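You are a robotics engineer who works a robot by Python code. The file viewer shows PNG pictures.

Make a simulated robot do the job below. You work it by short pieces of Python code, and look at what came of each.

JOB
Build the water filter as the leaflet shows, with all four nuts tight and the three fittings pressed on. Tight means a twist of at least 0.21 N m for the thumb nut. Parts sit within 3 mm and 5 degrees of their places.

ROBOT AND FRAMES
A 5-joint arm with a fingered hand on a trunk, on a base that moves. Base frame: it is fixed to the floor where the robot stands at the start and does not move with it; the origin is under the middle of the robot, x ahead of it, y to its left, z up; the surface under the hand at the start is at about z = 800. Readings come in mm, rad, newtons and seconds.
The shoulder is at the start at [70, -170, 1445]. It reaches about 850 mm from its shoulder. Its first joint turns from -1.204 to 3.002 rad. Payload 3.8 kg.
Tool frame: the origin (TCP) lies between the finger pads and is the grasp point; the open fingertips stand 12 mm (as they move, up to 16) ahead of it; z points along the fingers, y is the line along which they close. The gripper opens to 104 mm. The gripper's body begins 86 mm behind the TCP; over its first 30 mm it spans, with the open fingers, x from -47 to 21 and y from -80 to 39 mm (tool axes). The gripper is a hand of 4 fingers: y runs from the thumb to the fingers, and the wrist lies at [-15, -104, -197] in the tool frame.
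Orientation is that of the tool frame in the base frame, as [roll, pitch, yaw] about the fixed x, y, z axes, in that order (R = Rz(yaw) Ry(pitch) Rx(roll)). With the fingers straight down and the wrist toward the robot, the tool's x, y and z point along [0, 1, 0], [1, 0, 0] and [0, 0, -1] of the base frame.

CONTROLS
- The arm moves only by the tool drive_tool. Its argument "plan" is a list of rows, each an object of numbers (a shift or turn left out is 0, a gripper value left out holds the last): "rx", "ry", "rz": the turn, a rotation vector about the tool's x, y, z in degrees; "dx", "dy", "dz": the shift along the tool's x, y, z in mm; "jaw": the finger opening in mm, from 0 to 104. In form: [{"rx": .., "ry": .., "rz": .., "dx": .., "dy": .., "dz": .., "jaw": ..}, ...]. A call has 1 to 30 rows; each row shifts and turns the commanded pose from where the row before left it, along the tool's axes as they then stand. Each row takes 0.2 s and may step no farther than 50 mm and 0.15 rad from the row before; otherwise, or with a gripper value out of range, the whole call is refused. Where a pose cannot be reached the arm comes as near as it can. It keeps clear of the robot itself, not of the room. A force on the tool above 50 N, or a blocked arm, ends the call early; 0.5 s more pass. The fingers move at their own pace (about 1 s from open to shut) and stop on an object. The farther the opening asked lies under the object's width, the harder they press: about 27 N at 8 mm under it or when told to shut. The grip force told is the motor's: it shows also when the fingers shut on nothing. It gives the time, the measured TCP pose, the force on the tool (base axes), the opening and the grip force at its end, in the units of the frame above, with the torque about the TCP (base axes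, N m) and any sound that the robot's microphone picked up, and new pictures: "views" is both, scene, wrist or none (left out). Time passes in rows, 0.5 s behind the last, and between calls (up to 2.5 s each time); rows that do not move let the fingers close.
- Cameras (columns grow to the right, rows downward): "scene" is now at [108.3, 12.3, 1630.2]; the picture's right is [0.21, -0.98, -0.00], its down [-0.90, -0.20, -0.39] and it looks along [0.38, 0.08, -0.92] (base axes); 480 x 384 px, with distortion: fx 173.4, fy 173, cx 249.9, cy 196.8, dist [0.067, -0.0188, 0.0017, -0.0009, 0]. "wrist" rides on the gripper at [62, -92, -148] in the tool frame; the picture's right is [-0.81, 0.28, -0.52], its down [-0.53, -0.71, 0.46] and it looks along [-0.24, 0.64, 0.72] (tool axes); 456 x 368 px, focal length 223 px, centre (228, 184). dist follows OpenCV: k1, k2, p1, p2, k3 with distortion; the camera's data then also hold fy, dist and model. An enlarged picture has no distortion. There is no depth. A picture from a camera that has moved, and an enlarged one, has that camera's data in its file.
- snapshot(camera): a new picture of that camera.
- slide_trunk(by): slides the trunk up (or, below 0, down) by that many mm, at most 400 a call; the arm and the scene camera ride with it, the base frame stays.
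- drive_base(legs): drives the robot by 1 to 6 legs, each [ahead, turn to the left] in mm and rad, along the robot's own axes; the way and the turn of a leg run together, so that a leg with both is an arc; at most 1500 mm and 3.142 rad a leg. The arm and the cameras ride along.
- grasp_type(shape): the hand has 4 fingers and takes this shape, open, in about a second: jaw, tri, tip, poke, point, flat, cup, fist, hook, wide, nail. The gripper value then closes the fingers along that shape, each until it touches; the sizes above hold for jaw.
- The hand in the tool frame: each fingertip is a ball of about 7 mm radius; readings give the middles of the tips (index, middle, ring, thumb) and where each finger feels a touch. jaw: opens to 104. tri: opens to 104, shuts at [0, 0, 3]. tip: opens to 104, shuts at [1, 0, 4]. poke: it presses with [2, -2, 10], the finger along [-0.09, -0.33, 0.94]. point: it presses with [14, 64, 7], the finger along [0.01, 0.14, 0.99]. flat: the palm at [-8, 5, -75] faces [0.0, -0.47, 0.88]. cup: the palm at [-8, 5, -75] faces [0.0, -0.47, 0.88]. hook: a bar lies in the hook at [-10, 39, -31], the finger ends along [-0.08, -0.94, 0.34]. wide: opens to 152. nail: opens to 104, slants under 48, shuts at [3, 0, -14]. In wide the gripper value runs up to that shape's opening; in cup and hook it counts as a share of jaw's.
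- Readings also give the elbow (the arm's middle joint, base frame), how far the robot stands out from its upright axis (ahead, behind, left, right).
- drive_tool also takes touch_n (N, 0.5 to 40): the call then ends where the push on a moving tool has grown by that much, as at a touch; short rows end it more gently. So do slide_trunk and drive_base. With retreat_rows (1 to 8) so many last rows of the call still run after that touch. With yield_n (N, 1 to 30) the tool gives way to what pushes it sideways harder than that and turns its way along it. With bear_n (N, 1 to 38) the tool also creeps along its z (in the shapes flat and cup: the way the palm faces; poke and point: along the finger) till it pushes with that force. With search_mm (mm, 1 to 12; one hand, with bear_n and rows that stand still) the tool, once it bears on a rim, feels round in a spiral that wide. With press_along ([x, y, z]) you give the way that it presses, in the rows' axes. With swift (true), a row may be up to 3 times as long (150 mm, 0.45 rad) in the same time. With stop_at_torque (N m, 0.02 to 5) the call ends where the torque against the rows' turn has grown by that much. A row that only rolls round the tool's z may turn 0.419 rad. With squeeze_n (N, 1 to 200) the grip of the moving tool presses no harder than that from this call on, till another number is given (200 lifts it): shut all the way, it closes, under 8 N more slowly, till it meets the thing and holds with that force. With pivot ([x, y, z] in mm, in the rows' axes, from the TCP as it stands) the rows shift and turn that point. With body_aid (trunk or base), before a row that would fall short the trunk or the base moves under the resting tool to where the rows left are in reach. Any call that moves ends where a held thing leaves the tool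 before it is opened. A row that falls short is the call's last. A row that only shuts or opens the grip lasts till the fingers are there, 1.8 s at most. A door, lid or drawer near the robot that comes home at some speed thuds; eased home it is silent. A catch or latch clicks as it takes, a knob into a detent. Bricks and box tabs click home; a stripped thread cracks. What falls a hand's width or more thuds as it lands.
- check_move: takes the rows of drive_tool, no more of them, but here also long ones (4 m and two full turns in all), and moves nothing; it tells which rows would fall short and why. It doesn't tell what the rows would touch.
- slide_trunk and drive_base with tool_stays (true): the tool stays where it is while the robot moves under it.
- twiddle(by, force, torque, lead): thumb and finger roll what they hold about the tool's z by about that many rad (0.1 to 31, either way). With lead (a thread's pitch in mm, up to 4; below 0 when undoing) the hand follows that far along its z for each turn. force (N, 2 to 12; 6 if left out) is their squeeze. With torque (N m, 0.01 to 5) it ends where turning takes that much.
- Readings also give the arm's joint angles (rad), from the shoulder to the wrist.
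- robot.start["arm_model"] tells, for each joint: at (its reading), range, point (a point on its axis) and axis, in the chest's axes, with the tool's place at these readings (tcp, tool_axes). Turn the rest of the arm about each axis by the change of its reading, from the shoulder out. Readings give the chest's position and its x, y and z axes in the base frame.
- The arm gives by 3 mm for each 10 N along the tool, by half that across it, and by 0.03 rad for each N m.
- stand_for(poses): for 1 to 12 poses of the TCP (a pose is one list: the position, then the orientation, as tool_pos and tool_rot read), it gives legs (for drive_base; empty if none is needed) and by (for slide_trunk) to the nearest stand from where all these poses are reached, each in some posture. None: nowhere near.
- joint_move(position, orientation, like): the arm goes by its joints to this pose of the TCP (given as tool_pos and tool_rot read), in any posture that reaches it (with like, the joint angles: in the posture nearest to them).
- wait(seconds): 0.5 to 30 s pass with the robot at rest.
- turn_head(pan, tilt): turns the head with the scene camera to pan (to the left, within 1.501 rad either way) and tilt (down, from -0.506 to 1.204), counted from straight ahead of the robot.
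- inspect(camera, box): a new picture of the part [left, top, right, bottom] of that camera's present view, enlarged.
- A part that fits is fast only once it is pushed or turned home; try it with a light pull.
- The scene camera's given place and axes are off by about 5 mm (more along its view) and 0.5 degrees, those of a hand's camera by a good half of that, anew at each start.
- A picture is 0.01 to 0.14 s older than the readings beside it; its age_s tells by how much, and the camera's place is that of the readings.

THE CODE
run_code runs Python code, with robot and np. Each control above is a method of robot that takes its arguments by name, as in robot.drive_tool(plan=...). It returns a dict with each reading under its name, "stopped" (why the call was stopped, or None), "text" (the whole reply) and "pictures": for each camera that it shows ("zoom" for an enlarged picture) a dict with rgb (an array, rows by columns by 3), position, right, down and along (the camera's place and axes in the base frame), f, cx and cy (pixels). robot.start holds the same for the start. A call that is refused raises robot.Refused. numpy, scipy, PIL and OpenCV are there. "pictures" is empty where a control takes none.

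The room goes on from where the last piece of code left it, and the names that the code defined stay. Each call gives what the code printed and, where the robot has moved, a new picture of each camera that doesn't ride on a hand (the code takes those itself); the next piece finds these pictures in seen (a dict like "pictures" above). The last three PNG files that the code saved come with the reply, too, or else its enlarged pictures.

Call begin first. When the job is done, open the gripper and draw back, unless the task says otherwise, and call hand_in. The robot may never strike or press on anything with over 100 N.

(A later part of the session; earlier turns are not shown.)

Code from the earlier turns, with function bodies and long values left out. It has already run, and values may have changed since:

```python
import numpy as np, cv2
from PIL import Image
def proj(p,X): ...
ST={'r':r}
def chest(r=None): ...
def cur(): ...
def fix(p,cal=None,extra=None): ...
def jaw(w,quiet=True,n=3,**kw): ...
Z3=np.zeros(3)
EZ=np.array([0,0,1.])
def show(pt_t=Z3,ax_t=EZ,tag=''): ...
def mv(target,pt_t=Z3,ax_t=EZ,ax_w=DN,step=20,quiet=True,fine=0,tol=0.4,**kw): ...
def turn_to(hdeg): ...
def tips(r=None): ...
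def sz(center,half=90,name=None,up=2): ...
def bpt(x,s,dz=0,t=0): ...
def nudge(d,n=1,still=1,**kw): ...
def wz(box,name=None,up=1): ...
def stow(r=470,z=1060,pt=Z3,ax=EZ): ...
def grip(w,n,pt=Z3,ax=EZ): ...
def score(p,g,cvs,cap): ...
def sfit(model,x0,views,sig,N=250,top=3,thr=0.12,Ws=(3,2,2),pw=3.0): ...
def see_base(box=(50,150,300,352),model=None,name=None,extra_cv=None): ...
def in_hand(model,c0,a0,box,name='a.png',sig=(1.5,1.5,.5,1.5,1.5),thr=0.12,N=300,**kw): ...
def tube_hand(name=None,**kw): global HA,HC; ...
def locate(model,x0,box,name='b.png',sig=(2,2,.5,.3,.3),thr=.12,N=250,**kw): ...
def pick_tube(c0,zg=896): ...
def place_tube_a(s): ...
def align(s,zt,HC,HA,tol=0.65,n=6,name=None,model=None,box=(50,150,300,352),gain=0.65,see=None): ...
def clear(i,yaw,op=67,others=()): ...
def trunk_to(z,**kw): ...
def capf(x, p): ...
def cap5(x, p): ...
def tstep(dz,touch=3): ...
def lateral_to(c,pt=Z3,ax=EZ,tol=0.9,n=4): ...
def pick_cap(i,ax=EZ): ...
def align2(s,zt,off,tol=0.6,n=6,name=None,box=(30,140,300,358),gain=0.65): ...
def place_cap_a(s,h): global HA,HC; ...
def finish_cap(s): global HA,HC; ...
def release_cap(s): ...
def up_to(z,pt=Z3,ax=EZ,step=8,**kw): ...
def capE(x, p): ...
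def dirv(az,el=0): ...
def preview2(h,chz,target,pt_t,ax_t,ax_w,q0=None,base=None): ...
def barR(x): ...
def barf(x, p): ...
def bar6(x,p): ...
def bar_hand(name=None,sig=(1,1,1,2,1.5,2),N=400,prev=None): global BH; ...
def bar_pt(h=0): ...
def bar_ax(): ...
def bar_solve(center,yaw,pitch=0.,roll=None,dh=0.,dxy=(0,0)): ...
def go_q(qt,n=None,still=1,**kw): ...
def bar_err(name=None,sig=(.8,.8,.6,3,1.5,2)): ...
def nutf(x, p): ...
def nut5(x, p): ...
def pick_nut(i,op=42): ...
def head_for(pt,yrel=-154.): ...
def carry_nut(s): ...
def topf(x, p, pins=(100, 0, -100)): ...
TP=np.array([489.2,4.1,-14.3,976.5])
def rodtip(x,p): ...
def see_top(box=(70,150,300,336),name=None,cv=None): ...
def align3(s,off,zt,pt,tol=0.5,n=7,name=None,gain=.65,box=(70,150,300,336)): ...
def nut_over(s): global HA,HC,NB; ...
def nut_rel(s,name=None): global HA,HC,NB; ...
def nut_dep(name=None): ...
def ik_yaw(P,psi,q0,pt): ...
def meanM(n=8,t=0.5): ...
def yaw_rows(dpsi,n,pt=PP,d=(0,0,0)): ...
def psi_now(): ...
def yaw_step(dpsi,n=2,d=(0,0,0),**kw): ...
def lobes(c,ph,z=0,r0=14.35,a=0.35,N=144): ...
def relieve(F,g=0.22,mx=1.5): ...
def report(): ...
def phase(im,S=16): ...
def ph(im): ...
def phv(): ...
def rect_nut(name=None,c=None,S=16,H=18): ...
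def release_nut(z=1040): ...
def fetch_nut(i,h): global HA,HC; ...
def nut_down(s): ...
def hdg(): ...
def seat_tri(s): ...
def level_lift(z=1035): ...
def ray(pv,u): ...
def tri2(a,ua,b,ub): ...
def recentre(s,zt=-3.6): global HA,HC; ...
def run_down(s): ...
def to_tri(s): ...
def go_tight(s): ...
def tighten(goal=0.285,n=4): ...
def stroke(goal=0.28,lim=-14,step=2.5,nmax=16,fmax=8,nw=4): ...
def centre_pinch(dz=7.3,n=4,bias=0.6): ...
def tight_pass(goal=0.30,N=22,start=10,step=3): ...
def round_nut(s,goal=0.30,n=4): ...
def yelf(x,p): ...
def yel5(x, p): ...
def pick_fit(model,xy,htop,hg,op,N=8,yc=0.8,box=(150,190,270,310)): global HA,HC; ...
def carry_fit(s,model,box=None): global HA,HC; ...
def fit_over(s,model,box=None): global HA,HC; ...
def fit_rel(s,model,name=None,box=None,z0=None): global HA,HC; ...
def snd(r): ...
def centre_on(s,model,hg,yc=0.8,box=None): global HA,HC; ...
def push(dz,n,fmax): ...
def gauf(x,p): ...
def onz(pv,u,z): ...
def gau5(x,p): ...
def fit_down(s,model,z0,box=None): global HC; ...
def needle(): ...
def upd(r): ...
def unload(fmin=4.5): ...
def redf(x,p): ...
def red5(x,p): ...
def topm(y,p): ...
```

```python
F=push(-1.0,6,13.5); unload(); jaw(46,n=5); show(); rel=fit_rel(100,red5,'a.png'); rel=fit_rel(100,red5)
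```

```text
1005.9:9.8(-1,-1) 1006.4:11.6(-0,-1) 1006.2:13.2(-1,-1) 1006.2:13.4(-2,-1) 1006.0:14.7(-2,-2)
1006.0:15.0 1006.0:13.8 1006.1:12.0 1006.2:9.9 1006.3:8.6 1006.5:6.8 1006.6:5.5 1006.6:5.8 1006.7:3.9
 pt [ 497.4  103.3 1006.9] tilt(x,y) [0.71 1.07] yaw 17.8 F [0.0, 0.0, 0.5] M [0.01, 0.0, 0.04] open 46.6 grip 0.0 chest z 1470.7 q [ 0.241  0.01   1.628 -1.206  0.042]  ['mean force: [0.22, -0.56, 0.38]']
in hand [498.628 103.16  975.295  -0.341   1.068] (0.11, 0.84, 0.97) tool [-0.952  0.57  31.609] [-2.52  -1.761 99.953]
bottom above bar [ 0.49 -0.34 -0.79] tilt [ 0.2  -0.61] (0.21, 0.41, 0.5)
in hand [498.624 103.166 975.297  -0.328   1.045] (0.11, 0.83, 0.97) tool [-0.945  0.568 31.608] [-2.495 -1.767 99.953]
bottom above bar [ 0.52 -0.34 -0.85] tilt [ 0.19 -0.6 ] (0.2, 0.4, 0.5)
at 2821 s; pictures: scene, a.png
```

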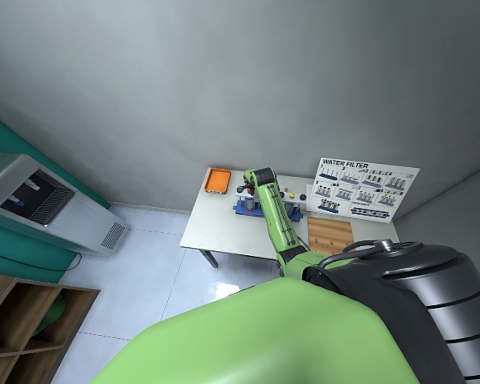

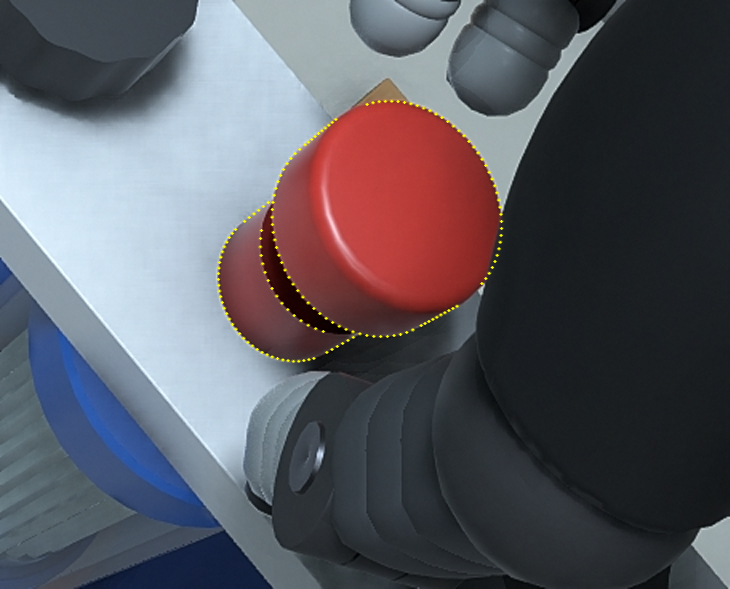

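```python
ST['pt'],ST['ax']=Z3,EZ; nudge((0,0,26),n=6); p,R=cur(); mv([*p[:2],1045],step=10)
def check_pass(goal=0.25,N=20,start=9):
    d=ST['psi0']+start+2-psi_now(); r=yaw_step(d,n=int(abs(d)/3)+1,touch_n=3); assert not r['stopped']; yaw_step(-2,n=1); centre_pinch(dz=7.0)
    r=upd(robot.drive_tool(plan=[dict(jaw=0.)]+[{}]*6,squeeze_n=N))
    ok=stroke(goal=goal,lim=-16,step=2.2,fmax=7); jaw(42,n=4); im,c=rect_nut('a.png'); o=ph(im)[1]; print('   released',o and o[0],ok); return ok
def check_nut(s,n=3):
    print('NUT',s); go_tight(s)
    for k in range(n):
        ok=check_pass(start=(9,6,11)[k])
        if ok: break
    level_lift(1045); return ok
check_nut(150); check_nut(50)
```

```text
NUT 150
located [503.227 153.861 994.126   0.      0.002] (0.18, 0.8, 0.89)
  start phase 16.6 off [ 0.6 -0.2  0.2]
   0.011@16.8(2) 0.062@16.7(-0) 0.152@17.2(2) 0.214@17.1(2) 0.252@17.9(1) held 0.289
   released 17.0 True
 pt [ 503.2  154.2 1045.3] tilt(x,y) [-0.01  0.12] yaw 23.3 F [1.0, -0.4, -0.5] M [0.0, -0.03, 0.02] open 42.0 grip 0.1 chest z 1470.6 q [ 0.311  0.009  1.67  -1.333  0.019]  
NUT 50
located [492.931  55.382 993.897   0.001  -0.003] (0.15, 0.74, 0.86)
  start phase 25.8 off [-0.4 -0.1  0.6]
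   0.017@25.3(2) 0.052@25.6(2) 0.122@25.8(1) 0.225@26.1(-0) 0.240@26.4(2) 0.301@26.4(3) held 0.261
   released 25.9 True
 pt [ 491.9   53.5 1044.2] tilt(x,y) [-0.13  0.14] yaw 14.3 F [-0.2, 0.1, 0.8] M [-0.03, -0.02, -0.01] open 41.6 grip 0.0 chest z 1470.6 q [ 0.258  0.01   1.745 -1.356  0.019]
at 2898 s; pictures: scene, a.png
```

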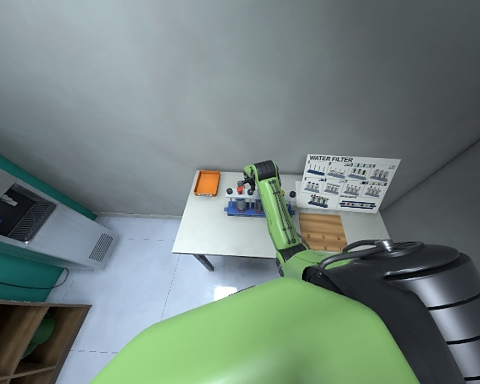

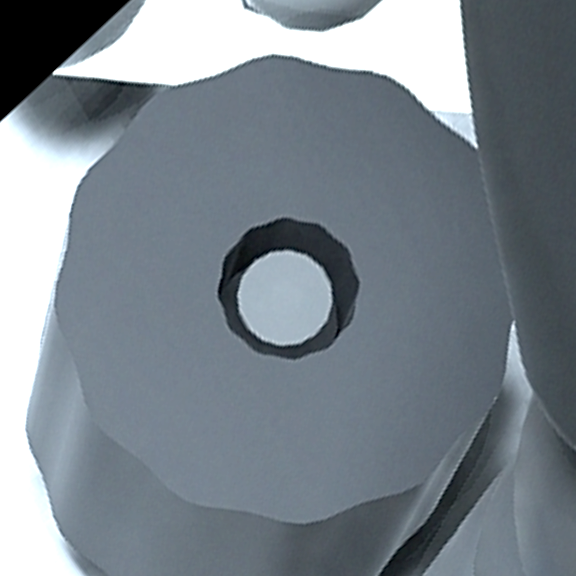

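```python
check_nut(-50); check_nut(-150)
```

```text
NUT -50
located [483.443 -45.575 993.929  -0.007   0.007] (0.18, 0.68, 0.81)
  start phase 22.8 off [ 0.1 -0.2 -0.3]
   0.144@23.2(1) 0.218@23.7(-0) 0.105@23.5(4) thumb slid
   released 23.0 False
  start phase 23.1 off [-0.2  0.5 -0.6]
   0.087@23.0(-3) 0.116@23.1(-6) 0.048@23.1(-4) -0.032@23.3(-0) -0.030@22.8(3) -0.003@22.8(2) 0.048@22.8(1) 0.166@23.1(1) 0.203@23.2(1) 0.260@23.6(2) held 0.281
   released 23.1 True
 pt [ 483.9  -45.5 1045.5] tilt(x,y) [0.02 0.  ] yaw 4.7 F [-0.5, 0.5, 0.3] M [0.01, -0.04, -0.02] open 41.9 grip 0.1 chest z 1470.6 q [ 0.264  0.007  1.738 -1.356  0.01 ]  
NUT -150
located [ 473.784 -144.923  993.876    0.005    0.012] (0.17, 0.64, 0.83)
  start phase 26.8 off [ 0.2  0.2 -0.2]
   0.020@26.6(-0) 0.025@26.4(0) 0.041@26.4(2) 0.108@26.6(2) 0.149@26.5(2) 0.145@26.8(0) 0.180@26.7(1) 0.218@26.9(1) 0.260@27.5(2) held 0.286
   released 26.8 True
 pt [ 473.4 -144.9 1046.3] tilt(x,y) [-0.11 -0.22] yaw -5.4 F [-0.7, -0.3, 0.4] M [0.0, 0.01, -0.02] open 42.6 grip 0.0 chest z 1470.5 q [ 0.311  0.014  1.674 -1.34   0.016]
at 3011 s; pictures: scene, a.png
```

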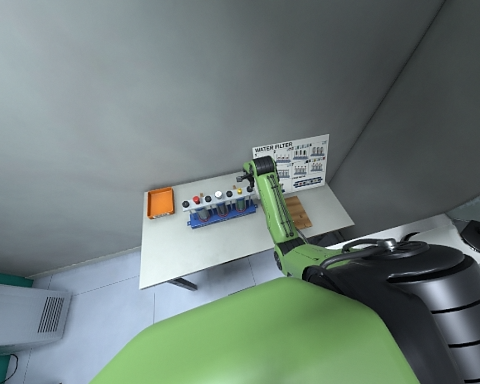

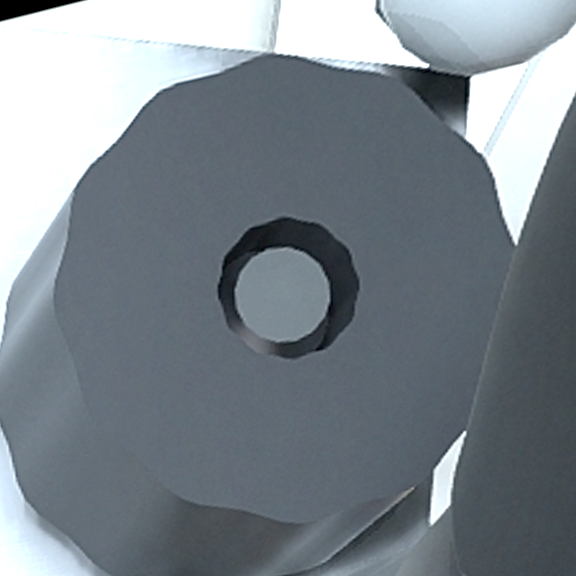

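```python
stow(400,1060); turn_to(14); c,Rc=chest(); trunk_to(1400)
t=c+Rc@np.array([385,-185,0]); mv([*t[:2],925],step=10,quiet=False,touch_n=4)
z0=wz([0,0,456,368],'a.png',2)
u=proj(fix(z0),np.array([bpt(TP,s,10) for s in (175,0,-175)])); print(u)
p=sz(bpt(TP,0,-60),190,'c.png',2)
```

```text
pt [328.2 -26.9 922.5] tilt(x,y) [ 0.16 -0.04] yaw 8.3 F [0.6, 0.8, -0.2] M [0.01, -0.02, -0.02] open 42.6 grip 0.2 chest z 1402.2 q [-0.297  0.101  2.15  -1.211  0.161]  
[[169.05  -55.057]
 [293.583  75.432]
 [402.554 189.615]]
at 3020 s; pictures: scene, a.png, c.png
```

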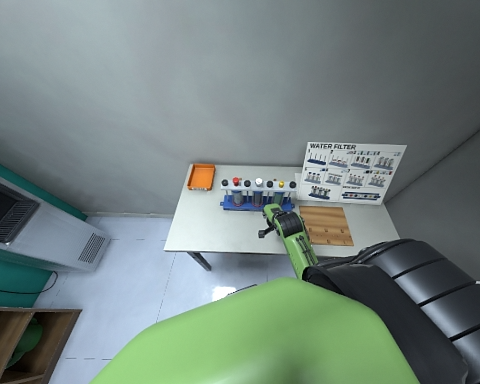

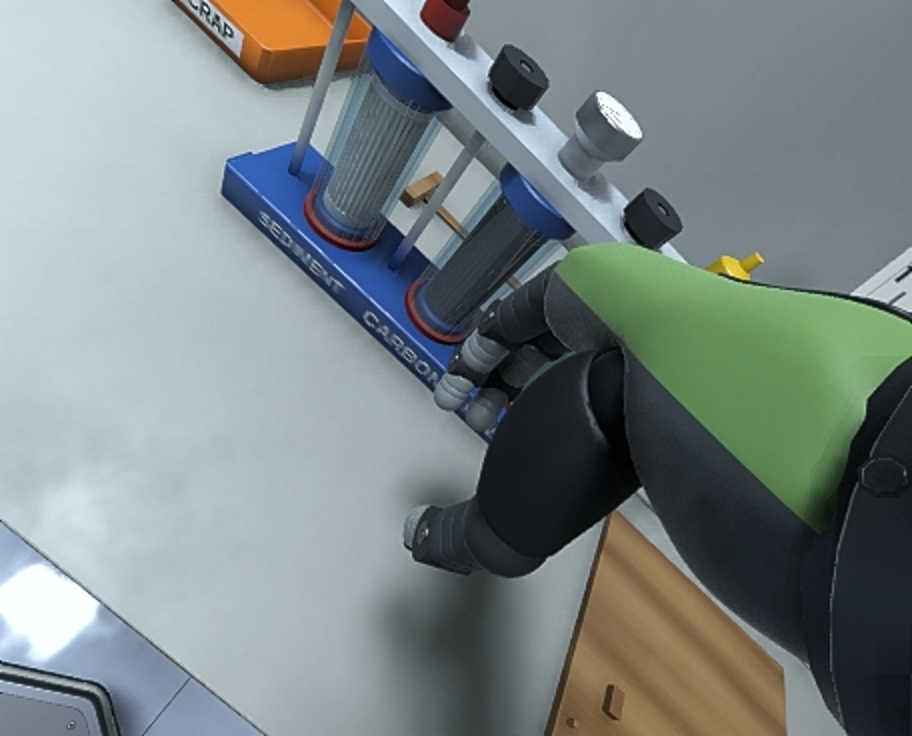

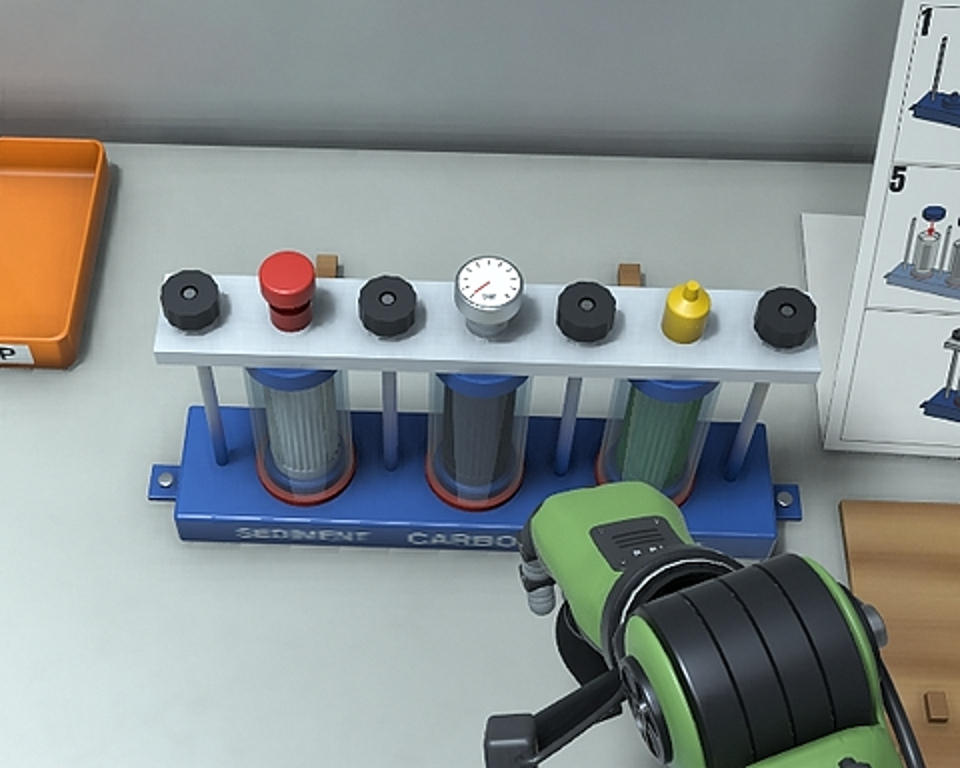

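```python
ims=[]
def closeup(s,model):
    z0=wz([0,0,456,368]); u=proj(fix(z0),bpt(TP,s,14))[0]; z=wz([max(0,u[0]-40),max(0,u[1]-32),max(0,u[0]-40)+80,max(0,u[1]-32)+64]); return z['rgb']
c,Rc=chest(); t=c+Rc@np.array([385,-185,0]); mv([*t[:2],955],step=8)
ims.append(closeup(0,gau5))
turn_to(3); ims.append(closeup(-100,yel5))
turn_to(26); ims.insert(0,closeup(100,red5))
Image.fromarray(np.hstack(ims)).save('a.png')
```

```text
at 3025 s; pictures: scene, a.png
```

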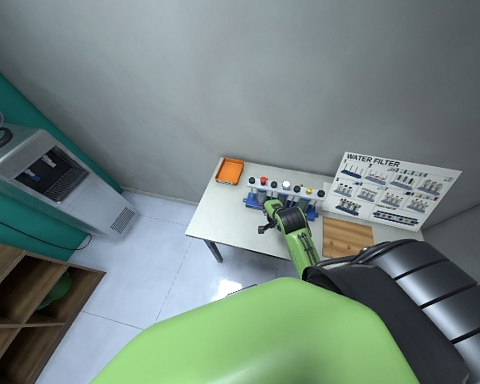

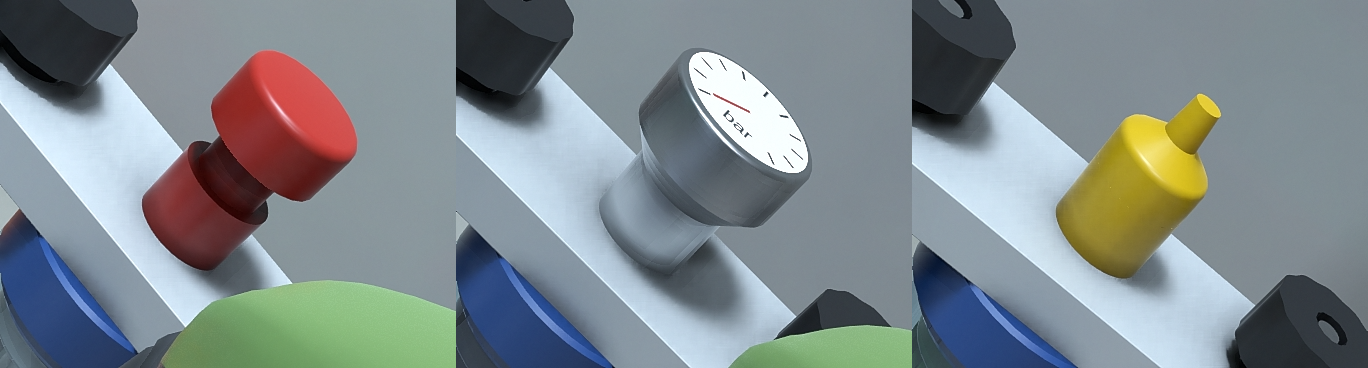

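```python
turn_to(5); trunk_to(1470); stow(390,1080); jaw(104,n=5); show(); print(np.round(tips()))
p=sz(bpt(TP,0,-70),200,'c.png',2)
```

```text
pt [ 313.9  -75.  1081.2] tilt(x,y) [0.09 0.17] yaw 1.1 F [-0.4, 0.3, -0.2] M [0.02, 0.0, 0.0] open 96.2 grip 0.0 chest z 1468.3 q [-0.171  0.059  2.391 -1.574  0.101]  ['mean force: [0.02, -0.02, 0.01]']
[[ 371.  -65. 1078.]
 [ 374.  -82. 1078.]
 [ 307. -100. 1137.]
 [ 255.  -76. 1080.]]
at 3036 s; pictures: scene, c.png
```

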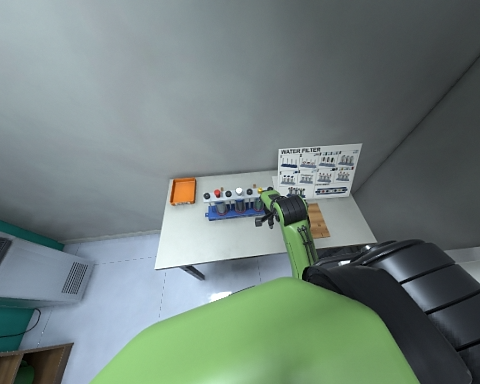

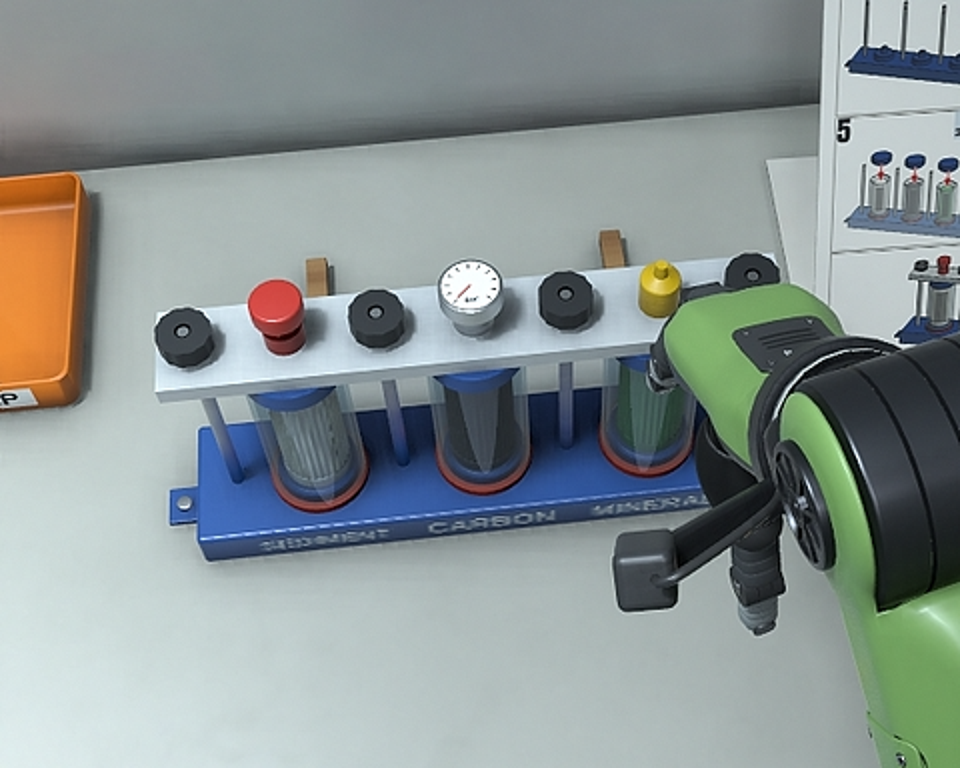

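Request:
hand_in()

```text
Handed in.
```

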